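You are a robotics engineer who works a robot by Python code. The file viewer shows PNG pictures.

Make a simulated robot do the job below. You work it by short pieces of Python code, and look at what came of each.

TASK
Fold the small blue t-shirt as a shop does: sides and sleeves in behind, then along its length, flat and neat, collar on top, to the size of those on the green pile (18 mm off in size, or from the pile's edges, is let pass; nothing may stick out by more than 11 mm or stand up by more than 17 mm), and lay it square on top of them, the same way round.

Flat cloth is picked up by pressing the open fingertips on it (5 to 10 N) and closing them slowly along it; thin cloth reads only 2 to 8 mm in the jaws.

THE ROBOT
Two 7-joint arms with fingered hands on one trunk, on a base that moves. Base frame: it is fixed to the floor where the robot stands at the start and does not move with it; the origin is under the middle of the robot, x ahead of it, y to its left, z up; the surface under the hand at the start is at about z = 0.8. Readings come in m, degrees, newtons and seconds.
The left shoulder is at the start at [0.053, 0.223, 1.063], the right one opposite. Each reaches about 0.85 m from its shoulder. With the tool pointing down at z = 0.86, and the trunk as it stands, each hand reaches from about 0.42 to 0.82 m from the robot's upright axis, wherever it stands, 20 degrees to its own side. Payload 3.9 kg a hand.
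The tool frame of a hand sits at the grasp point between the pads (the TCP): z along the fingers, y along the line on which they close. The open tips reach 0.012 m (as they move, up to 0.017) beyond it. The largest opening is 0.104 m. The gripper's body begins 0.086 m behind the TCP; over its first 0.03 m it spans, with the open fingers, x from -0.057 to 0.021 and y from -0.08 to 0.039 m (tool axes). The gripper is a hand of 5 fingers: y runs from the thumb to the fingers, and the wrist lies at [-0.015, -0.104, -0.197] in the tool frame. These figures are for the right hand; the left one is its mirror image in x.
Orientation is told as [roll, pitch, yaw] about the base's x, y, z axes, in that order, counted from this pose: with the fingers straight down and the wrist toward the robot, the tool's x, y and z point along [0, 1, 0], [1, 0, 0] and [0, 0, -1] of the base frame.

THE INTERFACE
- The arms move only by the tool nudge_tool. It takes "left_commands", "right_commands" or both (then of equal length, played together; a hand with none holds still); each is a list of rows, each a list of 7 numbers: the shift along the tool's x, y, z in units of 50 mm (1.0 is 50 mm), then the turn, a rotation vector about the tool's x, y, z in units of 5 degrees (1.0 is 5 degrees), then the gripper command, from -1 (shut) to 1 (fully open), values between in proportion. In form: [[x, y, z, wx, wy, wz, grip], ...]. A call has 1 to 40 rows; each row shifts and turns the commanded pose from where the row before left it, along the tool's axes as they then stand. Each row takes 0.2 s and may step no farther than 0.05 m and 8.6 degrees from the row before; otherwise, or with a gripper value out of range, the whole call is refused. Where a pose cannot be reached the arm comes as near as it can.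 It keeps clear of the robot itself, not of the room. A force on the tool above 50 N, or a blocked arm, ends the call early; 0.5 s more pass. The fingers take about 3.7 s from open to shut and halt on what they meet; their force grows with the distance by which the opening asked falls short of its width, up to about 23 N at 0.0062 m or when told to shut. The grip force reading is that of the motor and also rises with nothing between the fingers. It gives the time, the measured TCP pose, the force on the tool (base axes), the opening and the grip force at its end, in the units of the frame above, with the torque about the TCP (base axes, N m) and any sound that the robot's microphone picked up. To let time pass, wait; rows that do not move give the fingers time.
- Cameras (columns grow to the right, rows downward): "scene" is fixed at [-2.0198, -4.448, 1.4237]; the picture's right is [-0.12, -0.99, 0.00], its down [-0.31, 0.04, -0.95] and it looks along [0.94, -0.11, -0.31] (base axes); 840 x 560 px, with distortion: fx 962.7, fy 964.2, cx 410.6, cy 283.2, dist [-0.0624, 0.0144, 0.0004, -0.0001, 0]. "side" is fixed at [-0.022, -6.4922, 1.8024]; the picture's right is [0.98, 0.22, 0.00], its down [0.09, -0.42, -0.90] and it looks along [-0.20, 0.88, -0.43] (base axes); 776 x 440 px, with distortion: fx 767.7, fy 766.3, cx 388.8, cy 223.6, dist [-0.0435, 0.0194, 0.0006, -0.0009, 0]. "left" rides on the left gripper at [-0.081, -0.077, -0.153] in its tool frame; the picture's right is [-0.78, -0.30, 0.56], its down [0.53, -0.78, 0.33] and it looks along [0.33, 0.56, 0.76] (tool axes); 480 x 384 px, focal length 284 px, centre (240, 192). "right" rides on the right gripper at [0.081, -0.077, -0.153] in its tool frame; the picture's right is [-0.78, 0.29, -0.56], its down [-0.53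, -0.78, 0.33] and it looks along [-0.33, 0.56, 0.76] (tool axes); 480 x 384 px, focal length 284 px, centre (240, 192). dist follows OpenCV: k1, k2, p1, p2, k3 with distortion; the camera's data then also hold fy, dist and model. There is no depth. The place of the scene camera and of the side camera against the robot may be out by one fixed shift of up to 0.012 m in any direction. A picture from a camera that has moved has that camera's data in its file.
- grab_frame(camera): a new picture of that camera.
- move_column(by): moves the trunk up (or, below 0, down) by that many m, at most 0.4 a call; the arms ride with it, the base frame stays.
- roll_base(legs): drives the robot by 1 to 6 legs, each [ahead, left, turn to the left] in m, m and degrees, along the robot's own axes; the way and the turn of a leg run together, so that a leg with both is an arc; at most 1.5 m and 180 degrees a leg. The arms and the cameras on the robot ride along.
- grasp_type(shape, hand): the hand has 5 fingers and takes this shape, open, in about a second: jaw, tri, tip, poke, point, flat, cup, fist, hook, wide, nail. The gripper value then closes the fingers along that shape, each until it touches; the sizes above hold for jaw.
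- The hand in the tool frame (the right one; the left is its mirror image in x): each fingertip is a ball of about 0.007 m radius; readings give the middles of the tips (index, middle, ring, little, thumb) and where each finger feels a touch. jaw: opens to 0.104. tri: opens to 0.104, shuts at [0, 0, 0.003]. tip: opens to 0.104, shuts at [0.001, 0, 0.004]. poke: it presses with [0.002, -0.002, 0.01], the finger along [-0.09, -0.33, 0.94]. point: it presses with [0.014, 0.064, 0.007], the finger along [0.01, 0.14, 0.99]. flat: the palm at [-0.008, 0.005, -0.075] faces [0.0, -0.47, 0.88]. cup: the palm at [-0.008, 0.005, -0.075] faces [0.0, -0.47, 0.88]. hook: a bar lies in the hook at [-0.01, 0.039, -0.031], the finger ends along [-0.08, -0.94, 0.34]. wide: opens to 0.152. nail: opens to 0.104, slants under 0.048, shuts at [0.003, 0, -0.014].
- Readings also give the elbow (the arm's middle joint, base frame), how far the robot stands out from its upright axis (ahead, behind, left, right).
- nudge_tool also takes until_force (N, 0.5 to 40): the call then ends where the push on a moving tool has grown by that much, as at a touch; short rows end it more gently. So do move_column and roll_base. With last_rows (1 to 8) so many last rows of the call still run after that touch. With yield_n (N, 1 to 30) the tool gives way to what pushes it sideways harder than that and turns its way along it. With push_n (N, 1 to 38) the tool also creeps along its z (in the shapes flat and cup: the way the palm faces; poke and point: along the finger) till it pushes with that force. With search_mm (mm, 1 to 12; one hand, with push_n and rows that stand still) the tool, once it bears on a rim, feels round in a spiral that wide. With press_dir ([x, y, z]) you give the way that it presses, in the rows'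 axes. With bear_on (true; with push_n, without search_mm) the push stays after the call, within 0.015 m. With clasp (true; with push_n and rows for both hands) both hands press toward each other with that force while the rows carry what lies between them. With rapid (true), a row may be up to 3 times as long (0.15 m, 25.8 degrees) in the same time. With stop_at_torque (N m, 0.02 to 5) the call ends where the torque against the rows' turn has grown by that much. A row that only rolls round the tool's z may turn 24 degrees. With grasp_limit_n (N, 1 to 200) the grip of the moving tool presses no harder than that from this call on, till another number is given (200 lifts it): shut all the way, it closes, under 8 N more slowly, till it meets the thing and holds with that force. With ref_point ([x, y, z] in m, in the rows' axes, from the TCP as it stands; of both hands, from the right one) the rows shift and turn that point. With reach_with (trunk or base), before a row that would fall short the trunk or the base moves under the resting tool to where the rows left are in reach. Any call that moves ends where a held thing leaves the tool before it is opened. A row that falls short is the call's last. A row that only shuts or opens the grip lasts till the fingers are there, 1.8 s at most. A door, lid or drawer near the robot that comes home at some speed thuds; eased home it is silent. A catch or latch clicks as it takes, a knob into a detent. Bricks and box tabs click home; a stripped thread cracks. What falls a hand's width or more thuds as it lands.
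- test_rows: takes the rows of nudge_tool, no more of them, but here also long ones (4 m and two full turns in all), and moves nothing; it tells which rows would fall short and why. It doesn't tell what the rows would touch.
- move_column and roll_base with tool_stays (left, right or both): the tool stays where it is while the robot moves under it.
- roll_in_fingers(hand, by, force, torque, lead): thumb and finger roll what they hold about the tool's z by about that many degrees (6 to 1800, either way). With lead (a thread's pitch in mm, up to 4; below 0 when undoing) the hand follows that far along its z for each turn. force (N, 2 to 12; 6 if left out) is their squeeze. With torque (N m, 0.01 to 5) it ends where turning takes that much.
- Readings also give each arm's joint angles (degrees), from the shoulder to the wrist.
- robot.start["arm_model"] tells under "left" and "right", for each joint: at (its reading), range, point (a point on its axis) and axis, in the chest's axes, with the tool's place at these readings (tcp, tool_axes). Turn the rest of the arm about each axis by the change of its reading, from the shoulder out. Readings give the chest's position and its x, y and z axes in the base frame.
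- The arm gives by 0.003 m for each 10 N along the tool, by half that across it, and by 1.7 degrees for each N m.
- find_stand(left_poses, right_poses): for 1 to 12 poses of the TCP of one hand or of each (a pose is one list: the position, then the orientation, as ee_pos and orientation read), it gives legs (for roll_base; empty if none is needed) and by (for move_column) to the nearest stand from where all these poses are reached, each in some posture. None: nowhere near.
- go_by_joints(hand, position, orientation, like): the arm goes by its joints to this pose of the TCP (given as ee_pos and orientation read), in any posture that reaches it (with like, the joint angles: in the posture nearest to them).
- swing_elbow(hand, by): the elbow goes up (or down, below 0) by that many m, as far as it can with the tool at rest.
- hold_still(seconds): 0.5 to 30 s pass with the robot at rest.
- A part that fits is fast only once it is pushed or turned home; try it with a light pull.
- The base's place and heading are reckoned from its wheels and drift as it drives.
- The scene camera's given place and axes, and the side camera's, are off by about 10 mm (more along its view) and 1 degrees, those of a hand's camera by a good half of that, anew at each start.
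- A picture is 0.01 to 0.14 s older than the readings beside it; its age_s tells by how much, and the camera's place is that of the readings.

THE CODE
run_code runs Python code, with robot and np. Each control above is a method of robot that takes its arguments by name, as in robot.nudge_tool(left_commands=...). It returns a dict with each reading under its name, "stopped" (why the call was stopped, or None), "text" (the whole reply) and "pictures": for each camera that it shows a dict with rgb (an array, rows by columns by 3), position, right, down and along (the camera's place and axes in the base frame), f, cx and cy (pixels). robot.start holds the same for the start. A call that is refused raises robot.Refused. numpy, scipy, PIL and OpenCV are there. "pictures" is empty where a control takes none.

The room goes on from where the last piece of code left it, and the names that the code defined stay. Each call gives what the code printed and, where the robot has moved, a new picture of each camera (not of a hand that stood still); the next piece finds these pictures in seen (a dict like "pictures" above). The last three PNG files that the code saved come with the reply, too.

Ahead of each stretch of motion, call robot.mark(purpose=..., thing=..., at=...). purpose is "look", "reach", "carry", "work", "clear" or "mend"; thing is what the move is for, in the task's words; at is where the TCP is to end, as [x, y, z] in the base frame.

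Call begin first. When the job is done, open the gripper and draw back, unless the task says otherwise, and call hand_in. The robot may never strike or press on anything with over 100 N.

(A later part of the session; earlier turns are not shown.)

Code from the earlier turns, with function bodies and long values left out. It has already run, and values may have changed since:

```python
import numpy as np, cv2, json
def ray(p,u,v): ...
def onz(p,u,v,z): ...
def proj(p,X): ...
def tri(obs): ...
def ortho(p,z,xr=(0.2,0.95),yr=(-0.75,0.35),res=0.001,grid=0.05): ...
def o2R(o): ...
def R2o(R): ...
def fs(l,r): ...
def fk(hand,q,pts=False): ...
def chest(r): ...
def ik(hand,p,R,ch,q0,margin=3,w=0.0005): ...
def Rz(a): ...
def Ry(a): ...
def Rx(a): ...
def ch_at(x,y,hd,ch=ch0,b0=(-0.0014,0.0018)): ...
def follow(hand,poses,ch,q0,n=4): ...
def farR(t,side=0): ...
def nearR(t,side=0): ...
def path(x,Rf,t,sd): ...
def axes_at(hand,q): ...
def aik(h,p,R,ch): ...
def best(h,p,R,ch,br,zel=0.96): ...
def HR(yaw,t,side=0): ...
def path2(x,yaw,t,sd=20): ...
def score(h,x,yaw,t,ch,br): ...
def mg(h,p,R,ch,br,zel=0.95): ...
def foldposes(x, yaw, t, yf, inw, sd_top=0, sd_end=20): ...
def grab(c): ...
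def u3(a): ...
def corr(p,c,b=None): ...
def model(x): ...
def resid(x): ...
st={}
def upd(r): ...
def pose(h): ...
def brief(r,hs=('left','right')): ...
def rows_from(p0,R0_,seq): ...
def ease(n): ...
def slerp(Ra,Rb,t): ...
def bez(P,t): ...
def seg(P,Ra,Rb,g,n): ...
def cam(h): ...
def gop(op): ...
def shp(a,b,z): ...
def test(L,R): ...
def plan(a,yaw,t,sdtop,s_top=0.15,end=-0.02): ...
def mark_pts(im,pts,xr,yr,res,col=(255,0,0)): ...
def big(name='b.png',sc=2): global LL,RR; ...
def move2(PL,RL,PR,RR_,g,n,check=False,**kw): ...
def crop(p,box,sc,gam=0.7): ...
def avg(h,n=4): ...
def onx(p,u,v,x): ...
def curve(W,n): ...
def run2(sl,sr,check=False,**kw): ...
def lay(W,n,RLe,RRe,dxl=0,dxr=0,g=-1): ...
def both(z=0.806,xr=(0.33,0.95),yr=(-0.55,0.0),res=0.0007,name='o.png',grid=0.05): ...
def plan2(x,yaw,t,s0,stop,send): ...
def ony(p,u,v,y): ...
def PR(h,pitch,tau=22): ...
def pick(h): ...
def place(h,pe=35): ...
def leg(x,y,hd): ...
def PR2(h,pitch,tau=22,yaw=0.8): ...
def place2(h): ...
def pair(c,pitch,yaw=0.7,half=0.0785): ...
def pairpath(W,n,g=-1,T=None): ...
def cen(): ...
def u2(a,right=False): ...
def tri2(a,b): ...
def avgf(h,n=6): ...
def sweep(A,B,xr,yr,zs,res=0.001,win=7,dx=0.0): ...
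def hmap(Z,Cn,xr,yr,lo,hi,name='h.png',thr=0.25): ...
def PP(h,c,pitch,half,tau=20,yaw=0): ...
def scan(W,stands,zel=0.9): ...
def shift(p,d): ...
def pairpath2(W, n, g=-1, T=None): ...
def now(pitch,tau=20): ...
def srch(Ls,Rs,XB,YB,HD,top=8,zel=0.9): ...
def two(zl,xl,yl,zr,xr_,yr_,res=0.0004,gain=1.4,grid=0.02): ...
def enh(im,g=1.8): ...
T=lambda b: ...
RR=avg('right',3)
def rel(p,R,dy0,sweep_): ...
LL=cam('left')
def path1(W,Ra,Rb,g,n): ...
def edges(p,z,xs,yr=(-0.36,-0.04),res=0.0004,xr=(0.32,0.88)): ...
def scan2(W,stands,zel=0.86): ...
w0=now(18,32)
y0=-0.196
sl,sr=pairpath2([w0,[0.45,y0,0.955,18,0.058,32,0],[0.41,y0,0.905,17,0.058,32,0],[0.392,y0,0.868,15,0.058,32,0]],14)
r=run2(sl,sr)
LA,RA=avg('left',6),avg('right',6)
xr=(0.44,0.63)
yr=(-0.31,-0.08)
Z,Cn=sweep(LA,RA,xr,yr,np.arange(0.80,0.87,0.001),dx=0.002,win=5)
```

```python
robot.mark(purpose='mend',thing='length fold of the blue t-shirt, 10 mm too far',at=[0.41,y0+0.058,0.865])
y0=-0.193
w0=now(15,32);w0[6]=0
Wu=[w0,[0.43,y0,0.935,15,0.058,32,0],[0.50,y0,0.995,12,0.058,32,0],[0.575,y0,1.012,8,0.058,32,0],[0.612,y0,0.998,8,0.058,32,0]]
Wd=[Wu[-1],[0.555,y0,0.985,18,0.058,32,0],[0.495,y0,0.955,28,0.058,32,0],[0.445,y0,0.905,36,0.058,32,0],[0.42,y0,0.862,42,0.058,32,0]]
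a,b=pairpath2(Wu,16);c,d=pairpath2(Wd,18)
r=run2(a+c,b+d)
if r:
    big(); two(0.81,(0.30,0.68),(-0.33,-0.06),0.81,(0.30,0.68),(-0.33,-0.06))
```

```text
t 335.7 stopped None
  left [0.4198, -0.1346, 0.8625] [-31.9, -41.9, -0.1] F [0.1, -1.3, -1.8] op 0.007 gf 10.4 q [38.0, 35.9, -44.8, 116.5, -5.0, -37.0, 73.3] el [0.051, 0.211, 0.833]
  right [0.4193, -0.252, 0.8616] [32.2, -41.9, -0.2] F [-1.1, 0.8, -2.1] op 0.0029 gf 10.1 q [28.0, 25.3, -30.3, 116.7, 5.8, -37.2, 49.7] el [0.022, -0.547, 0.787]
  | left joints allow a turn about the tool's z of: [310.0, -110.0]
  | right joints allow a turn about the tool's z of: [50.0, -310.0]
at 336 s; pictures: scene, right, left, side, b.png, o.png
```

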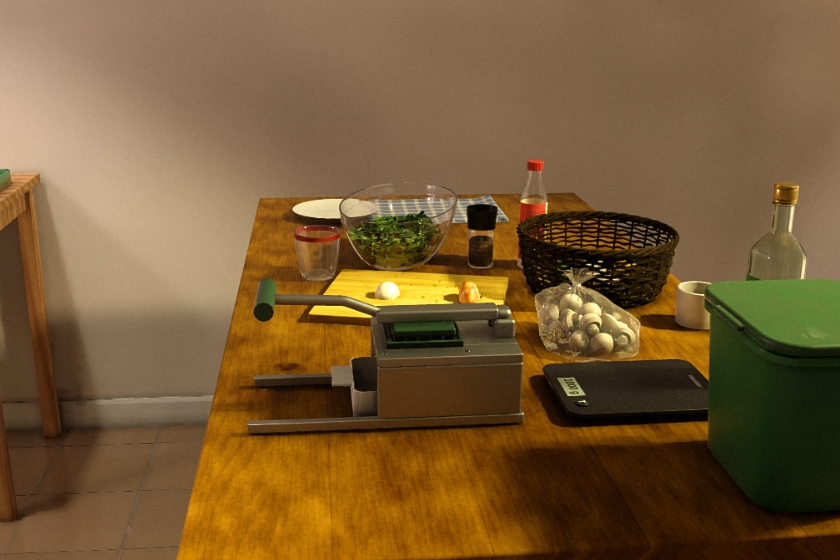

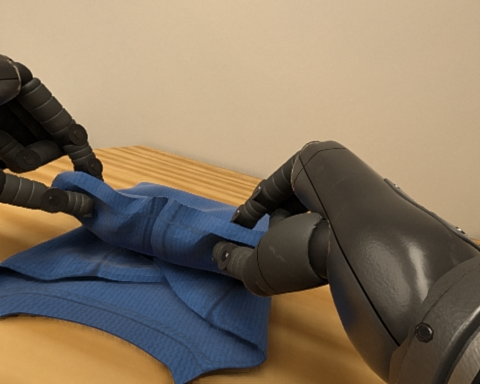

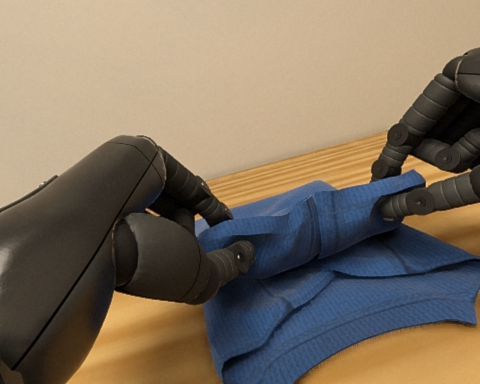

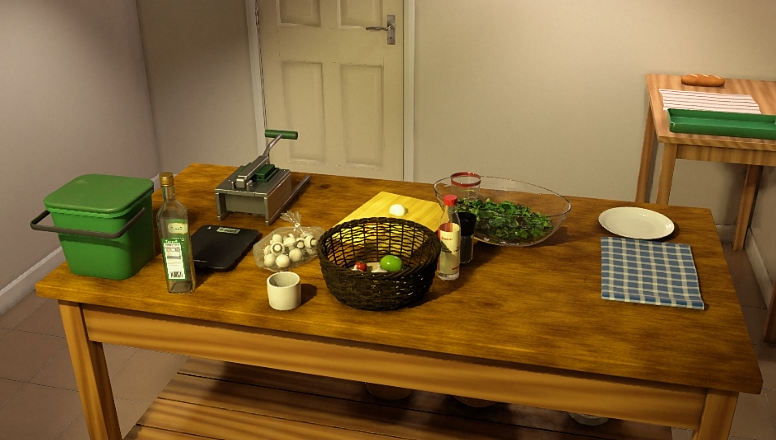

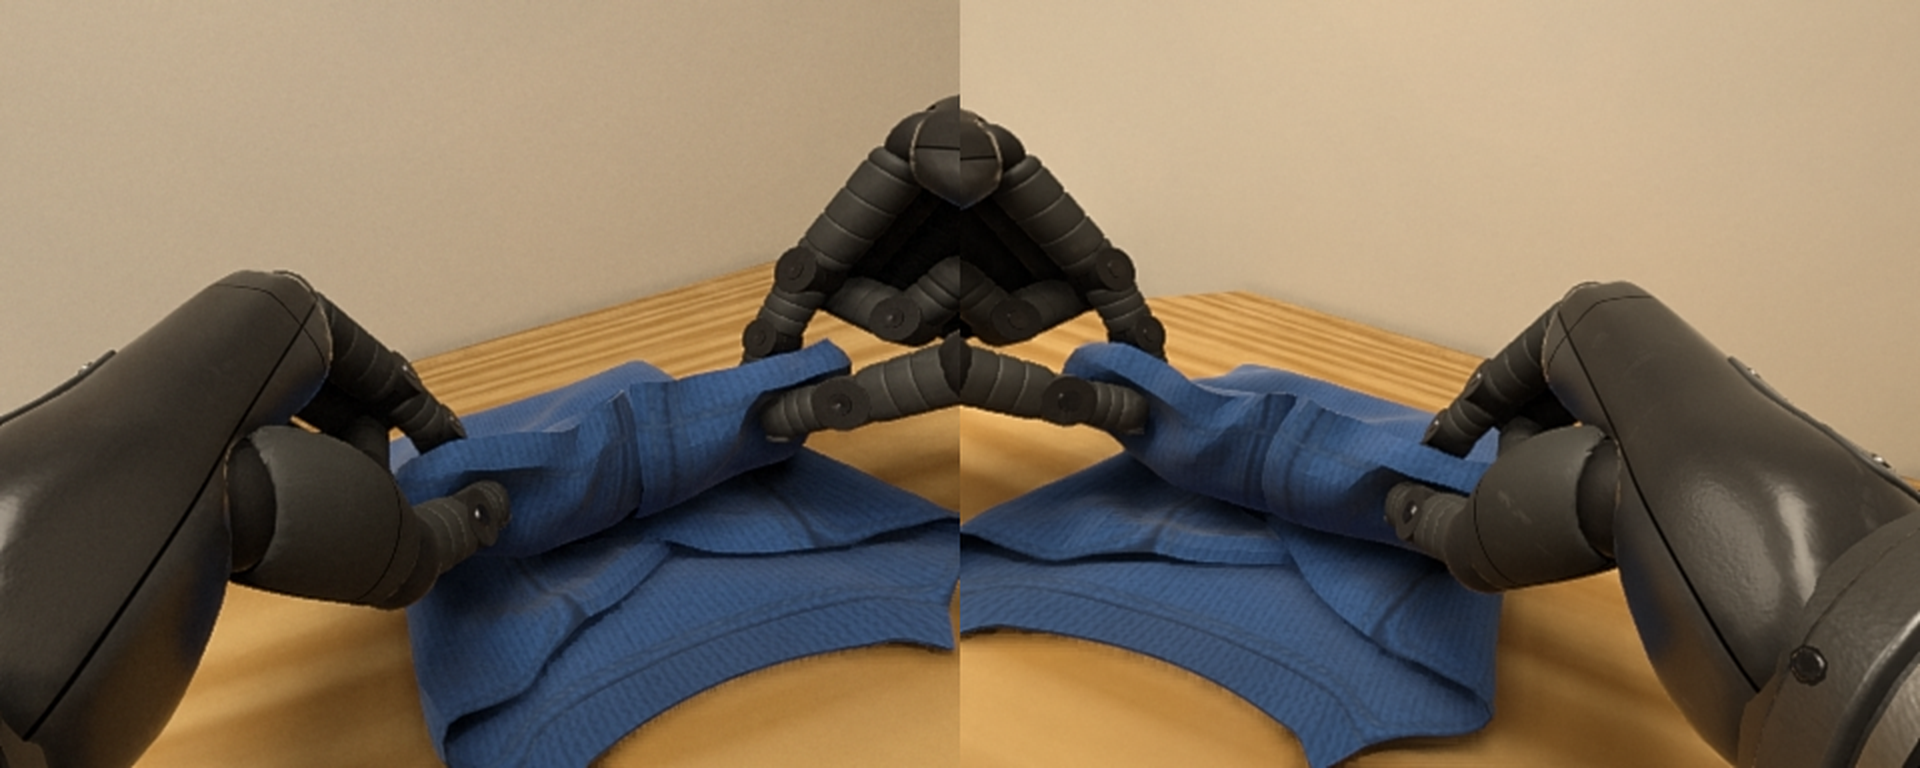

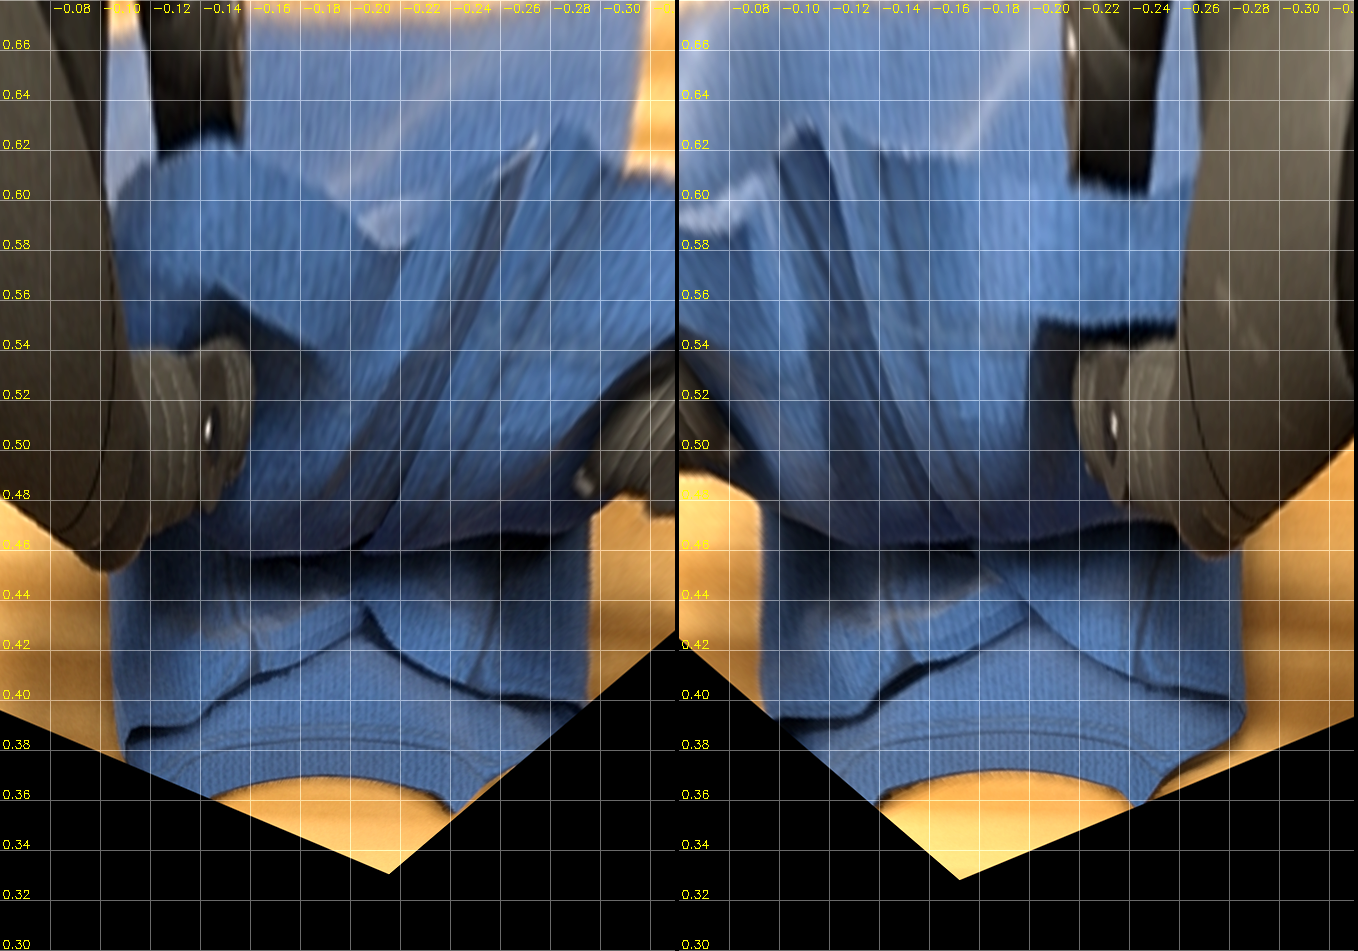

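```python
robot.mark(purpose='work',thing='fold the blue t-shirt along its length',at=[0.398,y0+0.058,0.836])
w0=now(42,32);w0[6]=0
a,b=pairpath2([w0,[0.406,y0,0.846,32,0.058,32,0],[0.399,y0,0.836,22,0.058,32,0]],8)
r=run2(a,b)
if r:
    big(); two(0.82,(0.30,0.68),(-0.33,-0.06),0.82,(0.30,0.68),(-0.33,-0.06))
```

```text
t 337.9 stopped None
  left [0.3994, -0.135, 0.8363] [-32.2, -21.9, -0.1] F [0.7, -0.9, -1.0] op 0.0068 gf 10.1 q [46.1, 38.7, -49.0, 117.8, 18.8, -51.6, 71.1] el [0.077, 0.223, 0.863]
  right [0.3996, -0.251, 0.8367] [31.6, -21.8, 0.3] F [-0.5, 0.1, -1.6] op 0.003 gf 10.1 q [34.4, 26.8, -31.8, 118.0, 20.9, -58.2, 51.9] el [0.051, -0.554, 0.805]
  | left joints allow a turn about the tool's z of: [40.0, -120.0]
  | right joints allow a turn about the tool's z of: [70.0, -40.0]
at 338 s; pictures: scene, right, left, side, b.png, o.png
```

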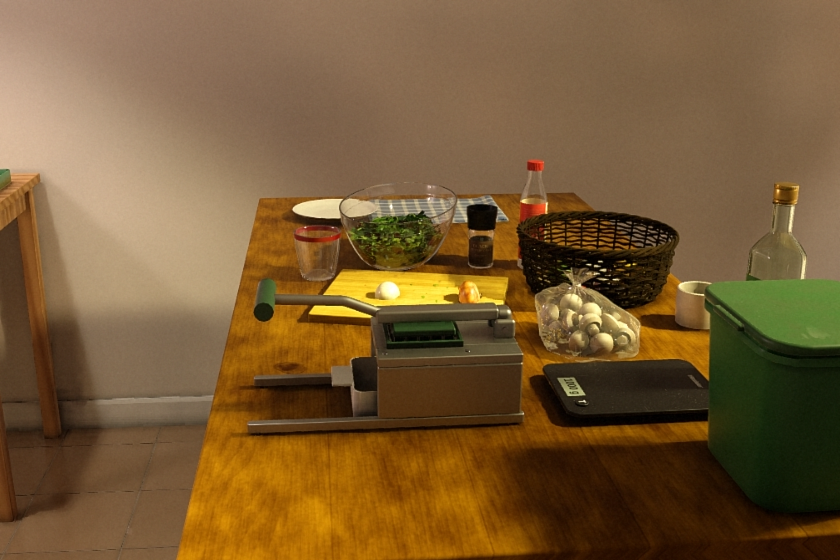

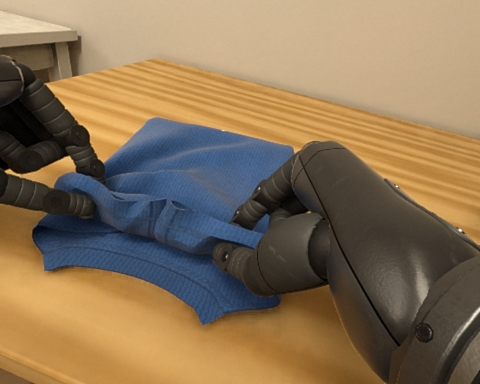

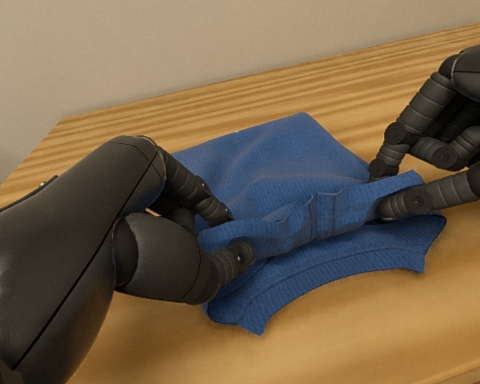

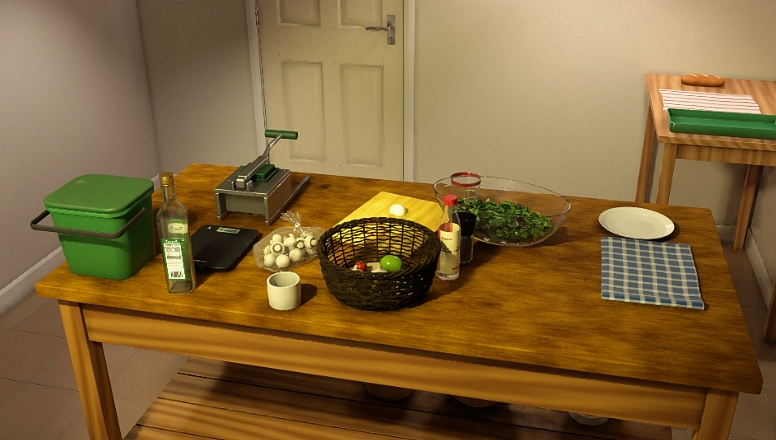

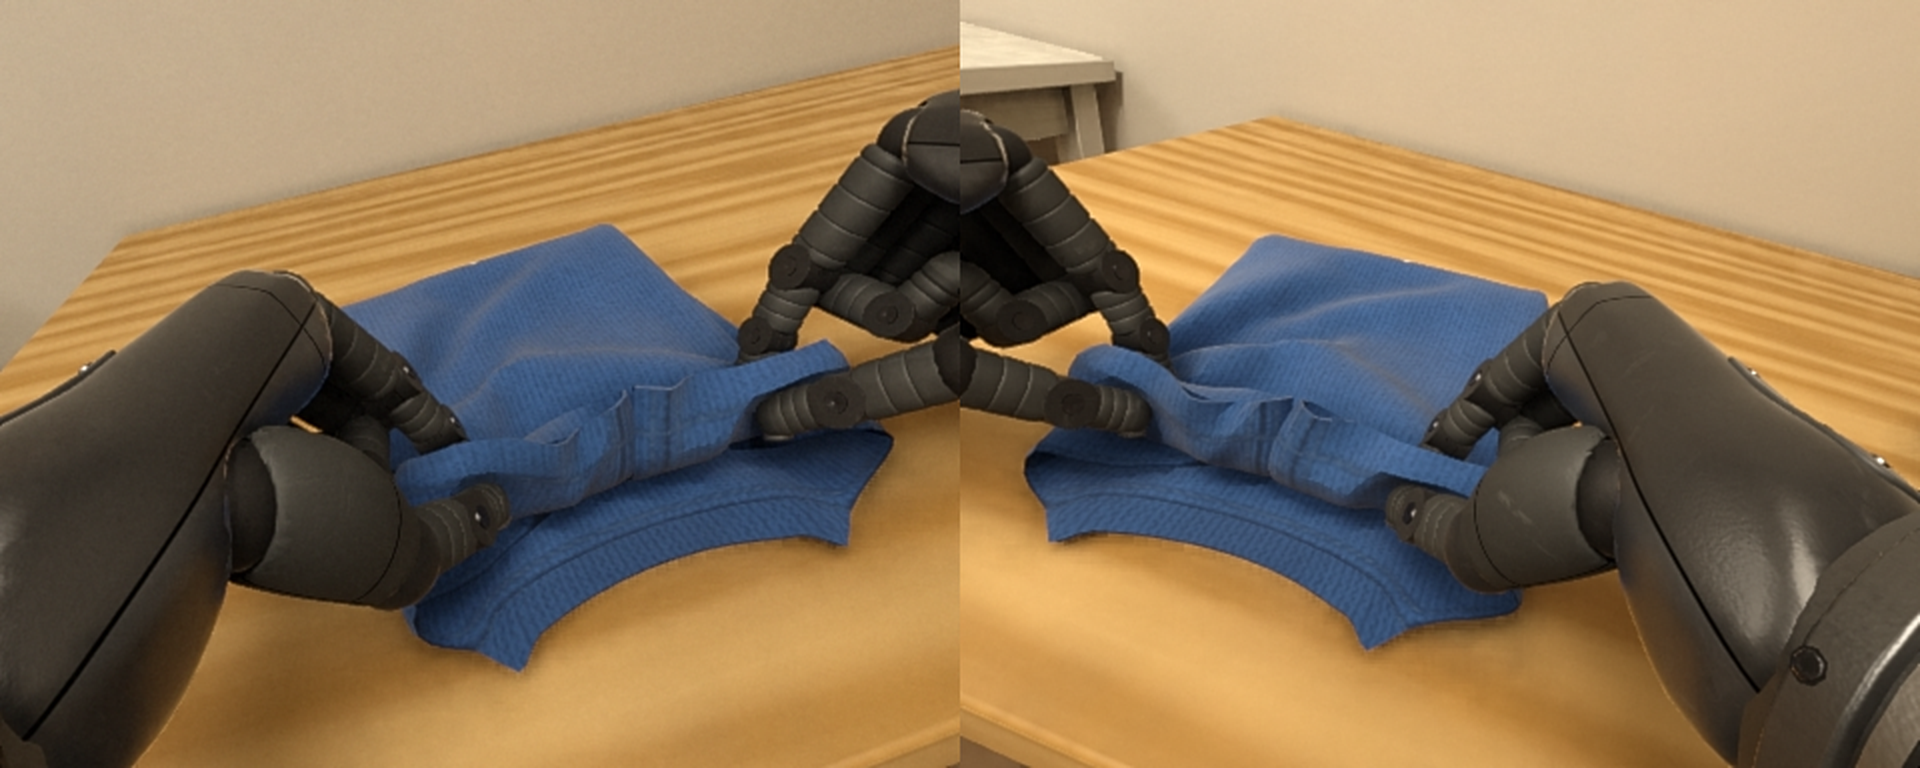

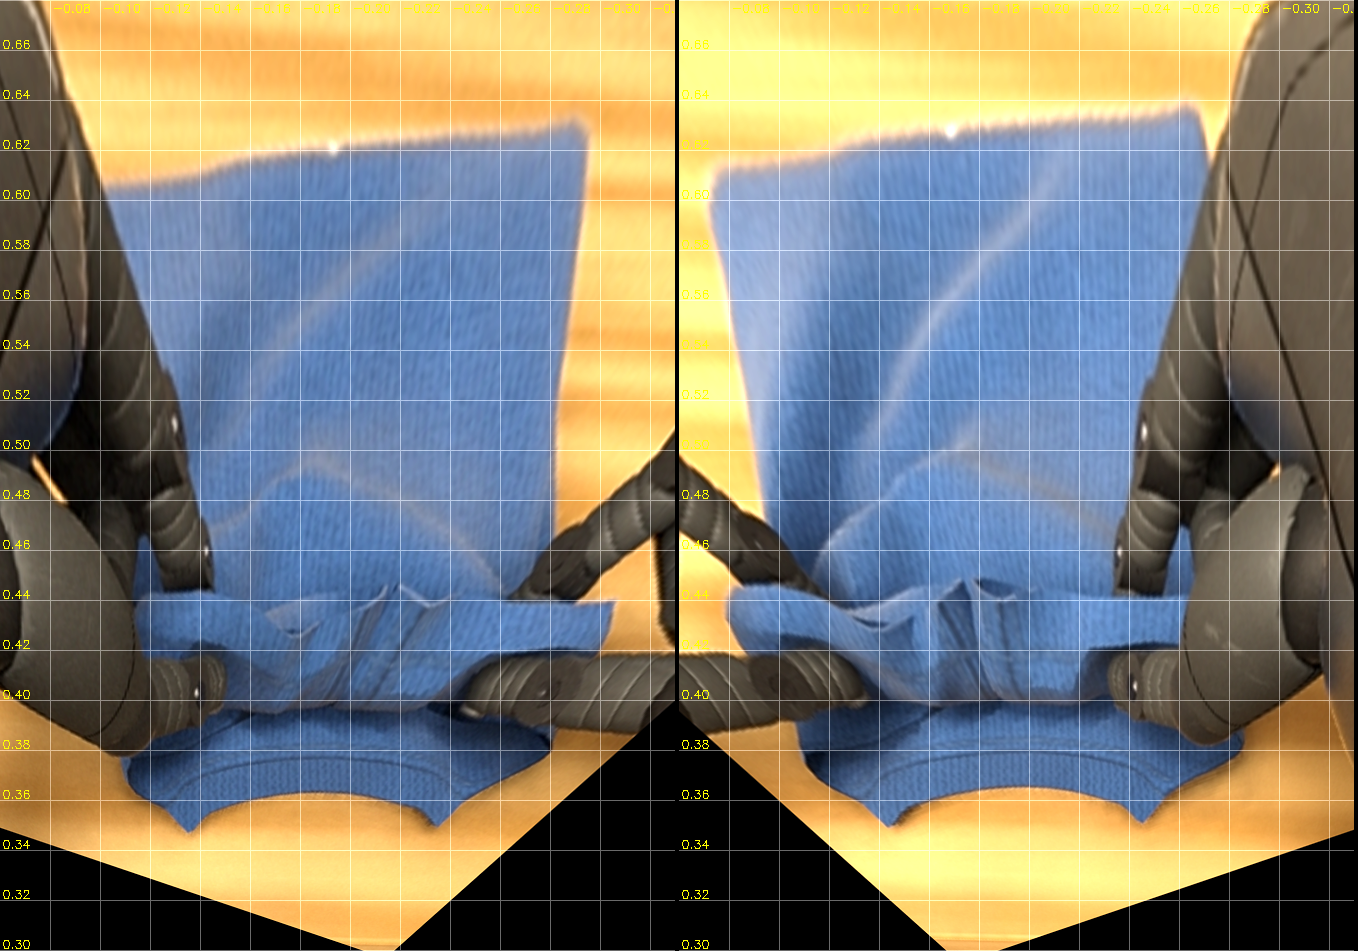

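```python
print('peakL',tri2((521,672),(1051,542)));print('peakR',tri2((847,546),(1369,650)))
print('radish tip',tri2((472,264),(1408,262)))
print('right fold corner',tri2((608,225),(1545,294)))
print('hem top centre',tri2((627,390),(1293,398)))
for z in (0.82,0.825,0.83,0.835): print(z,onz(LL,*u2((608,225)),z).round(3),onz(RR,*u2((1266,236),True),z).round(3))
print(LL['position'],RR['position'])
```

```text
peakL (array([ 0.3541, -0.1362,  0.8091]), np.float64(0.0011))
peakR (array([ 0.3574, -0.2446,  0.8073]), np.float64(0.0009))
radish tip (array([ 0.5743, -0.1835,  0.8402]), np.float64(0.0016))
right fold corner (array([ 0.5705, -0.2671,  0.8444]), np.float64(0.0021))
hem top centre (array([ 0.4035, -0.1946,  0.8551]), np.float64(0.0011))
0.82 [ 0.625 -0.293  0.82 ] [ 0.605 -0.074  0.82 ]
0.825 [ 0.613 -0.287  0.825] [ 0.594 -0.08   0.825]
0.83 [ 0.601 -0.281  0.83 ] [ 0.583 -0.086  0.83 ]
0.835 [ 0.588 -0.276  0.835] [ 0.572 -0.092  0.835]
[ 0.26690279 -0.12737002  0.96457334] [ 0.2618948  -0.26299018  0.97407328]
at 338 s; pictures: none, as the robot has not moved
```

```python
w0=now(22,32);w0[6]=0;g=gop(0.022)
w1=[0.391,y0,0.834,6,0.058,32,-1.0]
a,b=pairpath2([w0,w1],6)
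w2=[0.382,y0,0.834,-4,0.058,32,-1.0]
c,d=pairpath2([w1,w2],4,g)
w3=[0.345,y0,0.832,-6,0.058,32,-1.0]
e,f=pairpath2([w2,[0.37,y0,0.832,-6,0.058,32,-1.0],w3,[0.342,y0,0.85,-4,0.06,32,0],[0.40,y0,0.885,0,0.062,30,0],[0.445,y0,0.885,0,0.062,30,0]],20,g)
r=run2(a+c+e,b+d+f)
if r:
    big(); two(0.82,(0.30,0.68),(-0.33,-0.06),0.82,(0.30,0.68),(-0.33,-0.06))
```

```text
t 344.4 stopped None
  left [0.4447, -0.1317, 0.8846] [-29.7, -0.2, 0.0] F [0.7, -0.4, -1.2] op 0.0219 gf 0.0 q [67.7, 32.0, -49.6, 100.2, 50.9, -71.0, 62.6] el [0.157, 0.191, 0.93]
  right [0.4446, -0.2552, 0.8851] [30.3, -0.1, -0.1] F [-0.5, -1.3, -1.9] op 0.0217 gf 0.1 q [56.7, 21.1, -30.7, 100.4, 41.6, -82.3, 51.5] el [0.148, -0.524, 0.872]
  | left joints allow a turn about the tool's z of: [140.0, -140.0]
  | right joints allow a turn about the tool's z of: [140.0, -140.0]
at 344 s; pictures: scene, right, left, side, b.png, o.png
```

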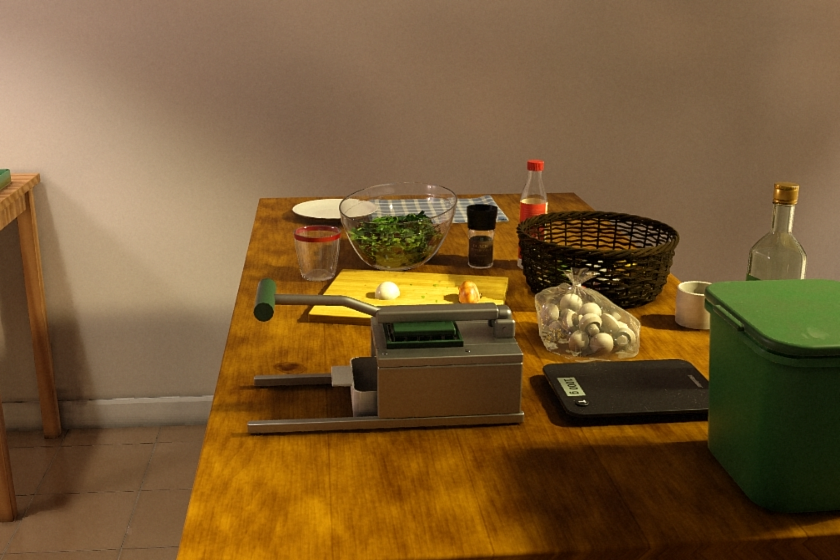

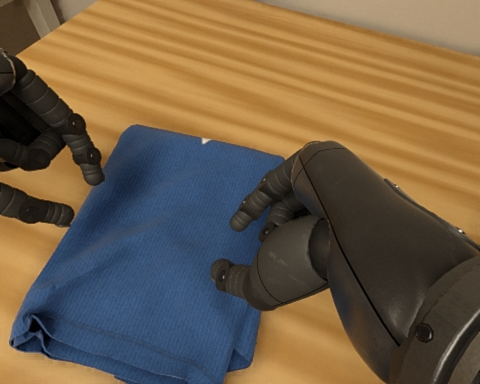

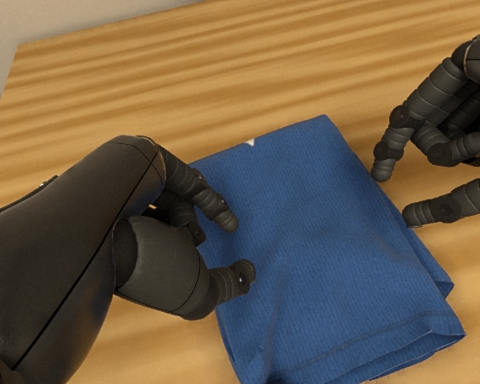

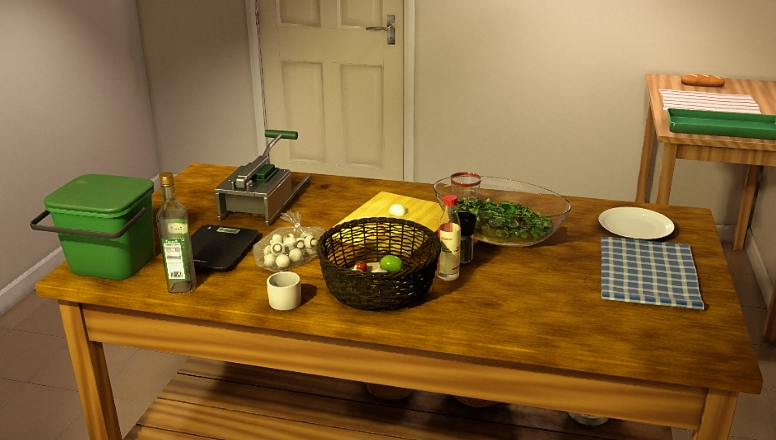

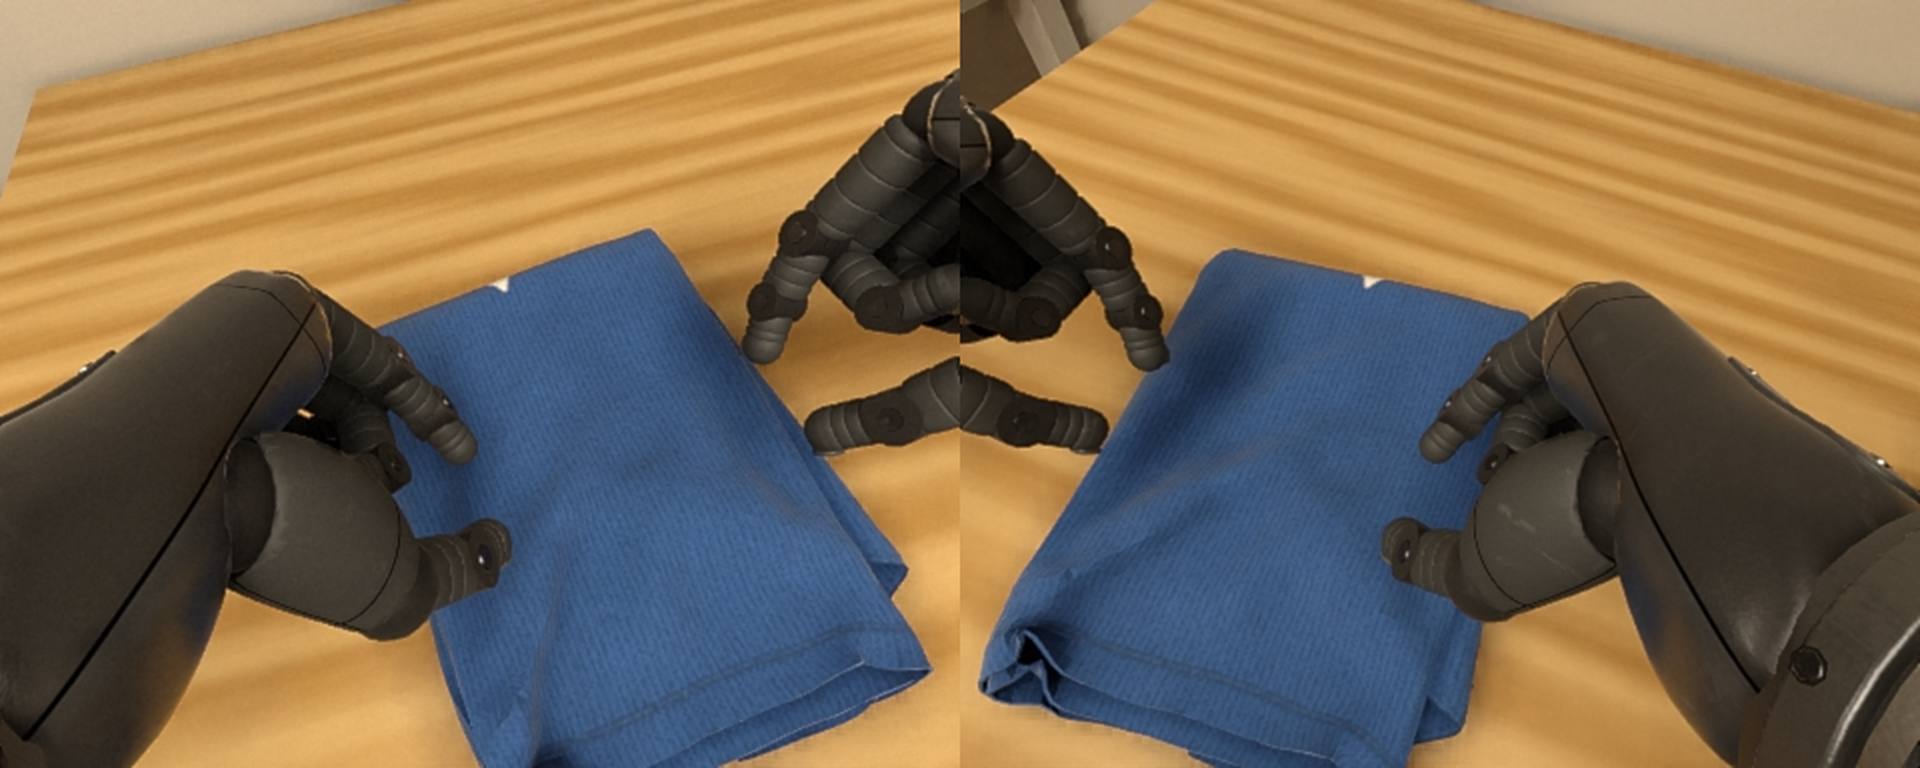

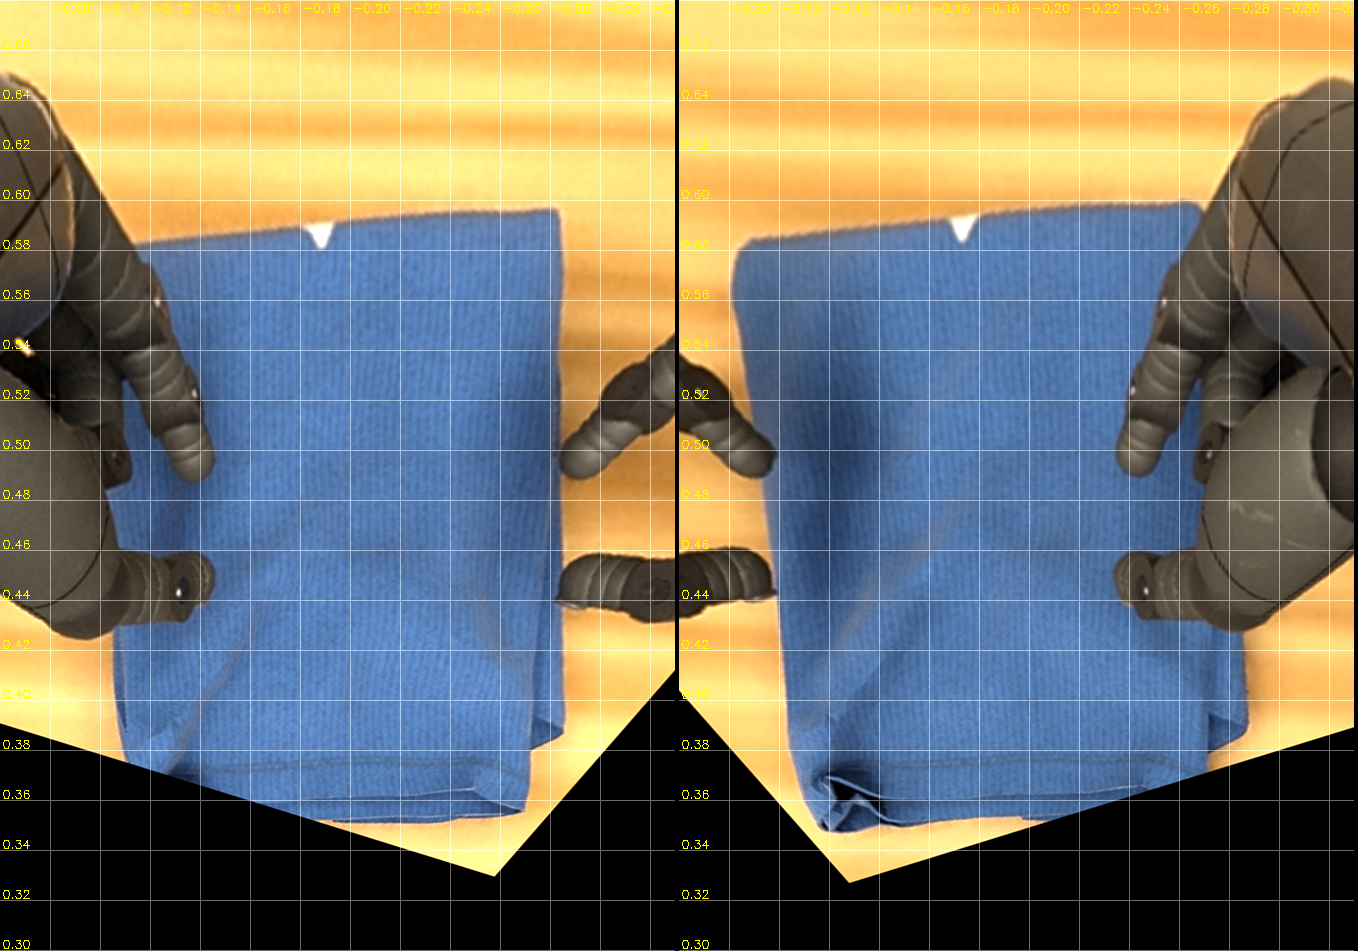

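```python
LA,RA=avg('left',8),avg('right',8)
xr=(0.34,0.61);yr=(-0.30,-0.07)
Z,Cn=sweep(LA,RA,xr,yr,np.arange(0.80,0.86,0.001),dx=0.002,win=5)
hmap(Z,Cn,xr,yr,0.80,0.85,thr=0.15)
print('radish',tri2((505,292),(1370,289)),'right fold corner',tri2((650,230),(1522,312)),'R shoulder',tri2((907,570),(1463,730)))
print('table edge', onz(LL,*u2((0,0)),0.8))
```

```text
radish (array([ 0.5639, -0.1834,  0.8403]), np.float64(0.0013)) right fold corner (array([ 0.5684, -0.2639,  0.85  ]), np.float64(0.002)) R shoulder (array([ 0.3879, -0.2885,  0.8142]), np.float64(0.001))
table edge [1.28368079 0.22148021 0.8       ]
at 344 s; pictures: h.png
```

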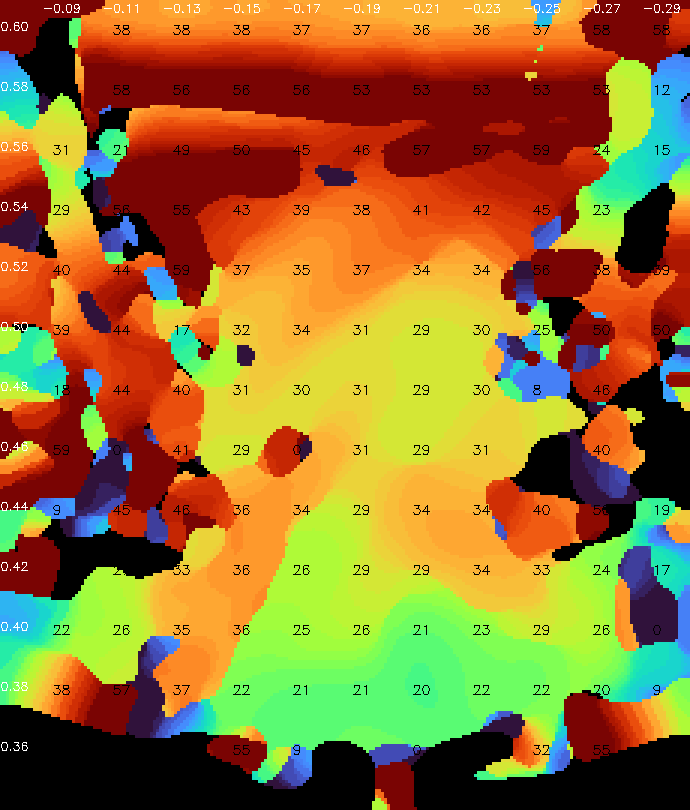

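```python
robot.mark(purpose='work',thing='square the folded blue t-shirt',at=[0.452,-0.132,0.824])
y0=-0.194;w0=now(0,30);w0[6]=0;g=gop(0.022)
a,b=pairpath2([w0,[0.432,y0,0.85,0,0.06,30,0],[0.432,y0,0.829,0,0.06,30,0]],8,g)
c,d=pairpath2([[0.432,y0,0.829,0,0.06,30,0],[0.44,y0-0.001,0.826,0,0.061,30,0],[0.449,y0-0.002,0.825,0,0.062,30,0]],6,g)
r=run2(a+c,b+d)
if r:
    big(); two(0.82,(0.30,0.68),(-0.33,-0.06),0.82,(0.30,0.68),(-0.33,-0.06))
```

```text
t 347.6 stopped None
  left [0.4495, -0.1339, 0.826] [-30.2, -0.1, 0.0] F [0.6, -0.5, -1.1] op 0.0219 gf 0.1 q [62.3, 32.0, -52.0, 97.3, 47.4, -63.4, 61.4] el [0.143, 0.19, 0.906]
  right [0.4494, -0.2587, 0.8252] [29.8, 0.0, 0.0] F [-0.7, -1.3, -1.5] op 0.0217 gf 0.1 q [50.8, 21.6, -32.0, 97.6, 39.1, -74.8, 48.5] el [0.126, -0.527, 0.848]
  | left joints allow a turn about the tool's z of: [130.0, -140.0]
  | right joints allow a turn about the tool's z of: [140.0, -130.0]
at 348 s; pictures: scene, right, left, side, b.png, o.png
```

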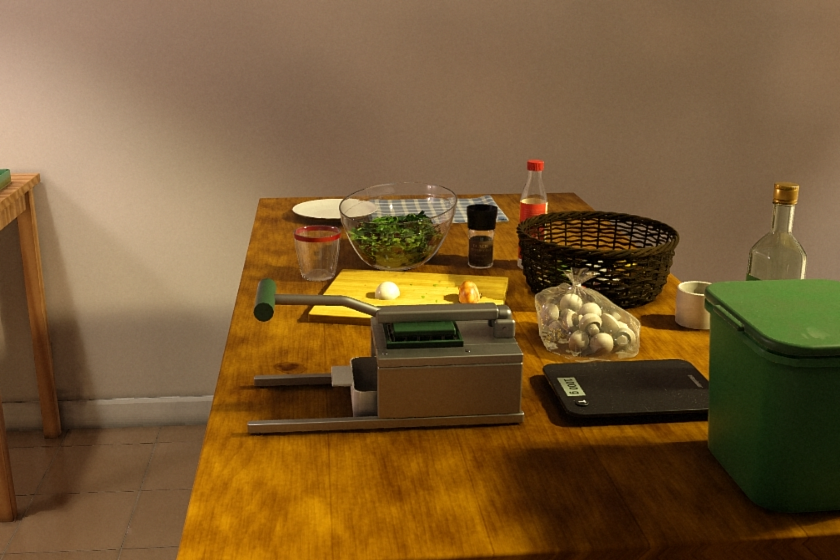

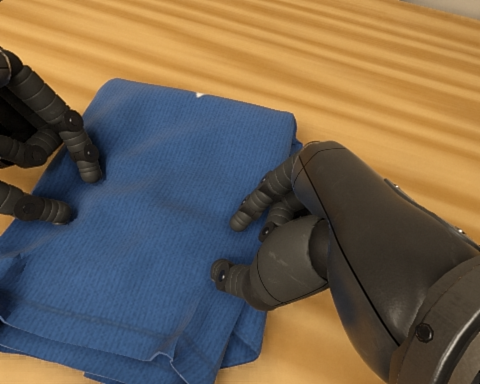

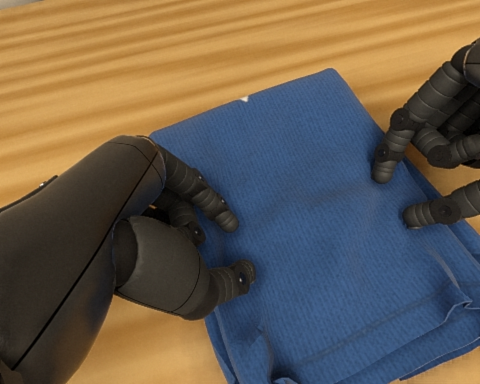

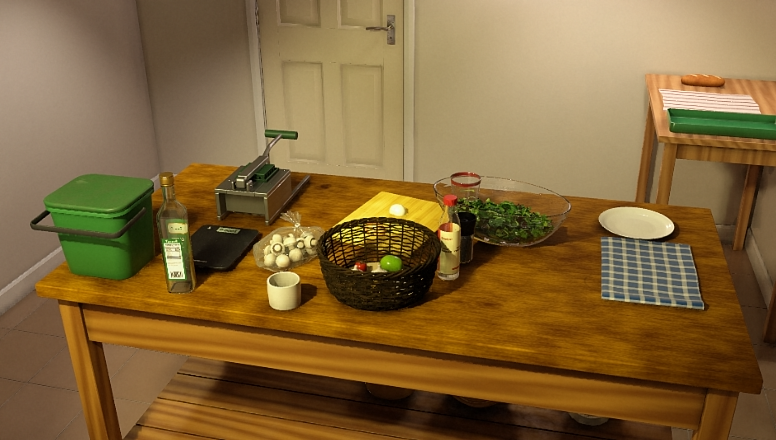

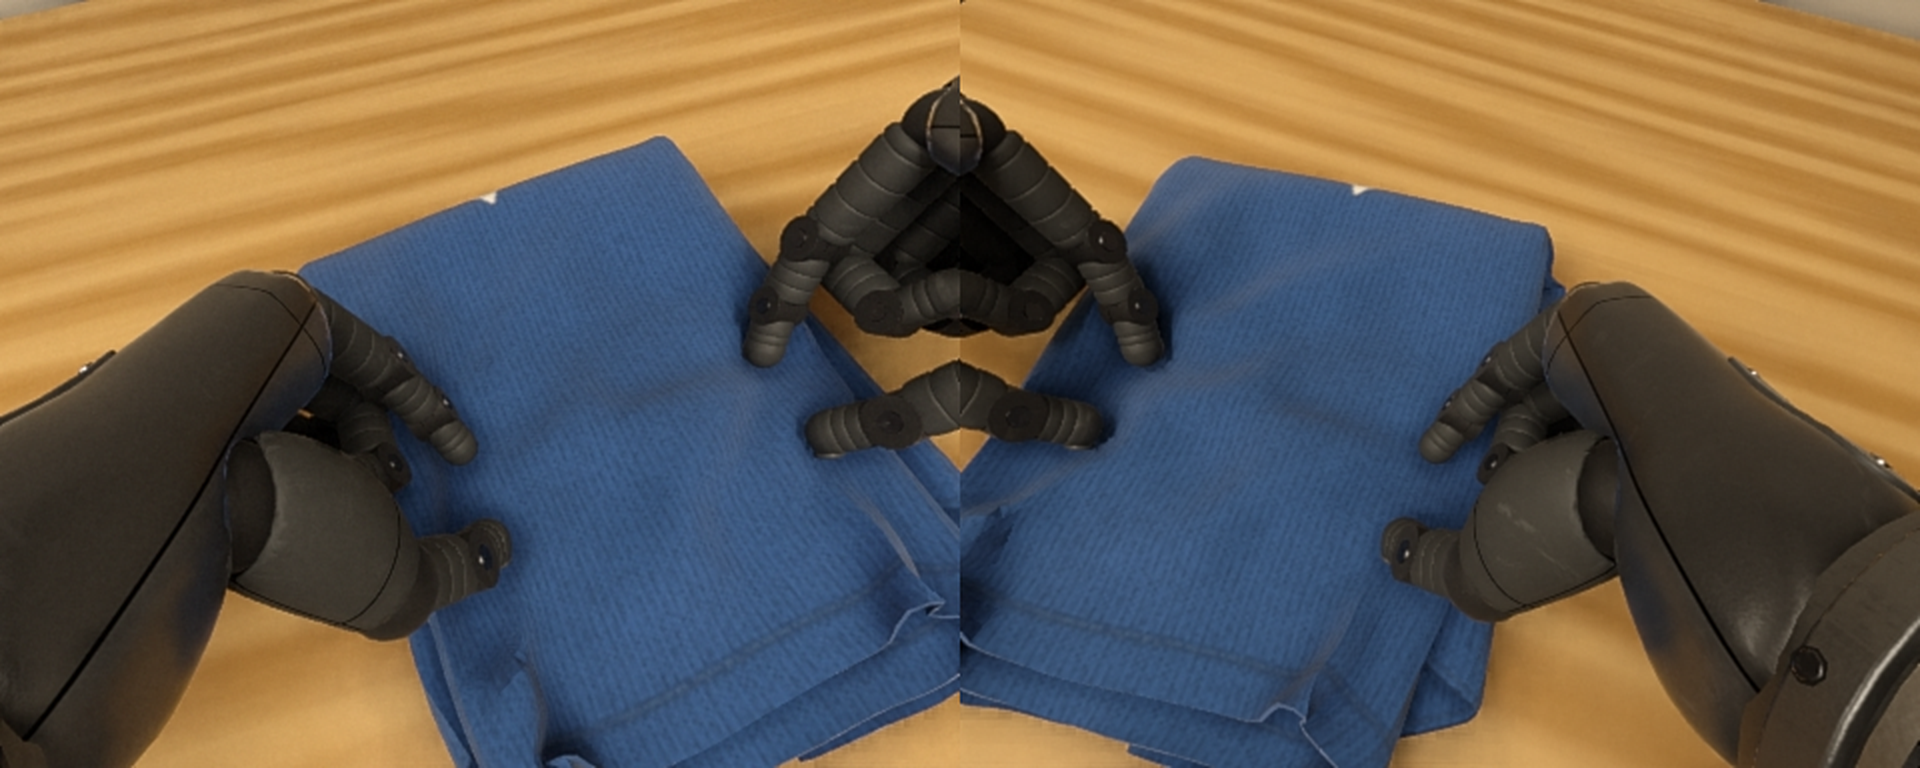

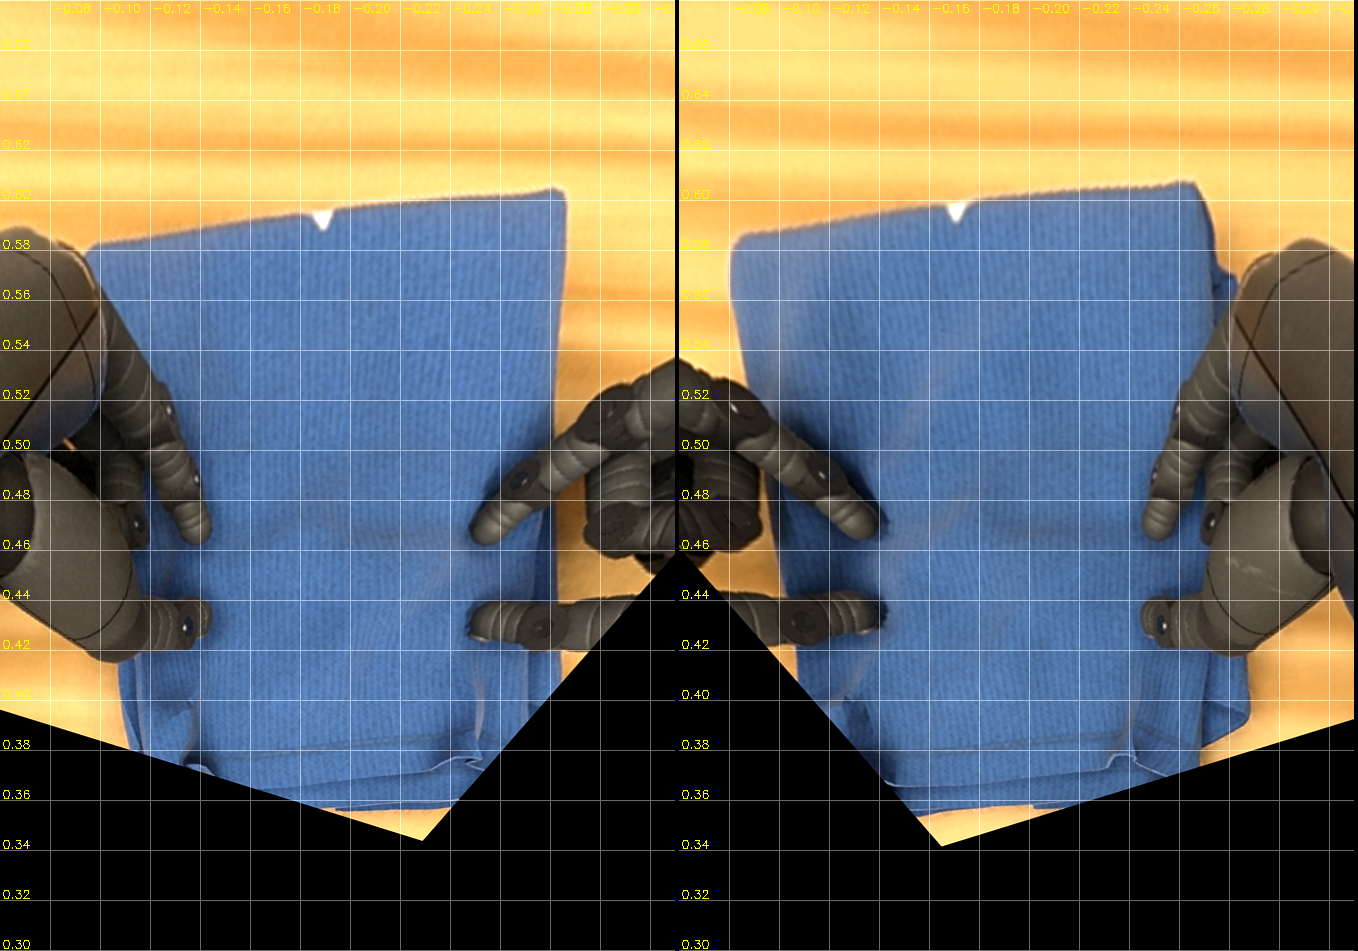

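```python
print(st['clock'],st['robot x, y, heading'],st['left_ee_pos'],st['right_ee_pos'],st['left_opening'],st['right_opening'])
big()
print('radish',tri2((492,204),(1358,196)))
print('hem centre',tri2((800,758),(1130,745)))
```

```text
347.6 [-0.1475, -0.1948, 0.1] [0.4495, -0.1339, 0.826] [0.4494, -0.2587, 0.8252] 0.0219 0.0217
radish (array([ 0.5664, -0.1828,  0.8391]), np.float64(0.0013))
hem centre (array([ 0.3565, -0.1981,  0.8097]), np.float64(0.0009))
at 348 s; pictures: b.png
```

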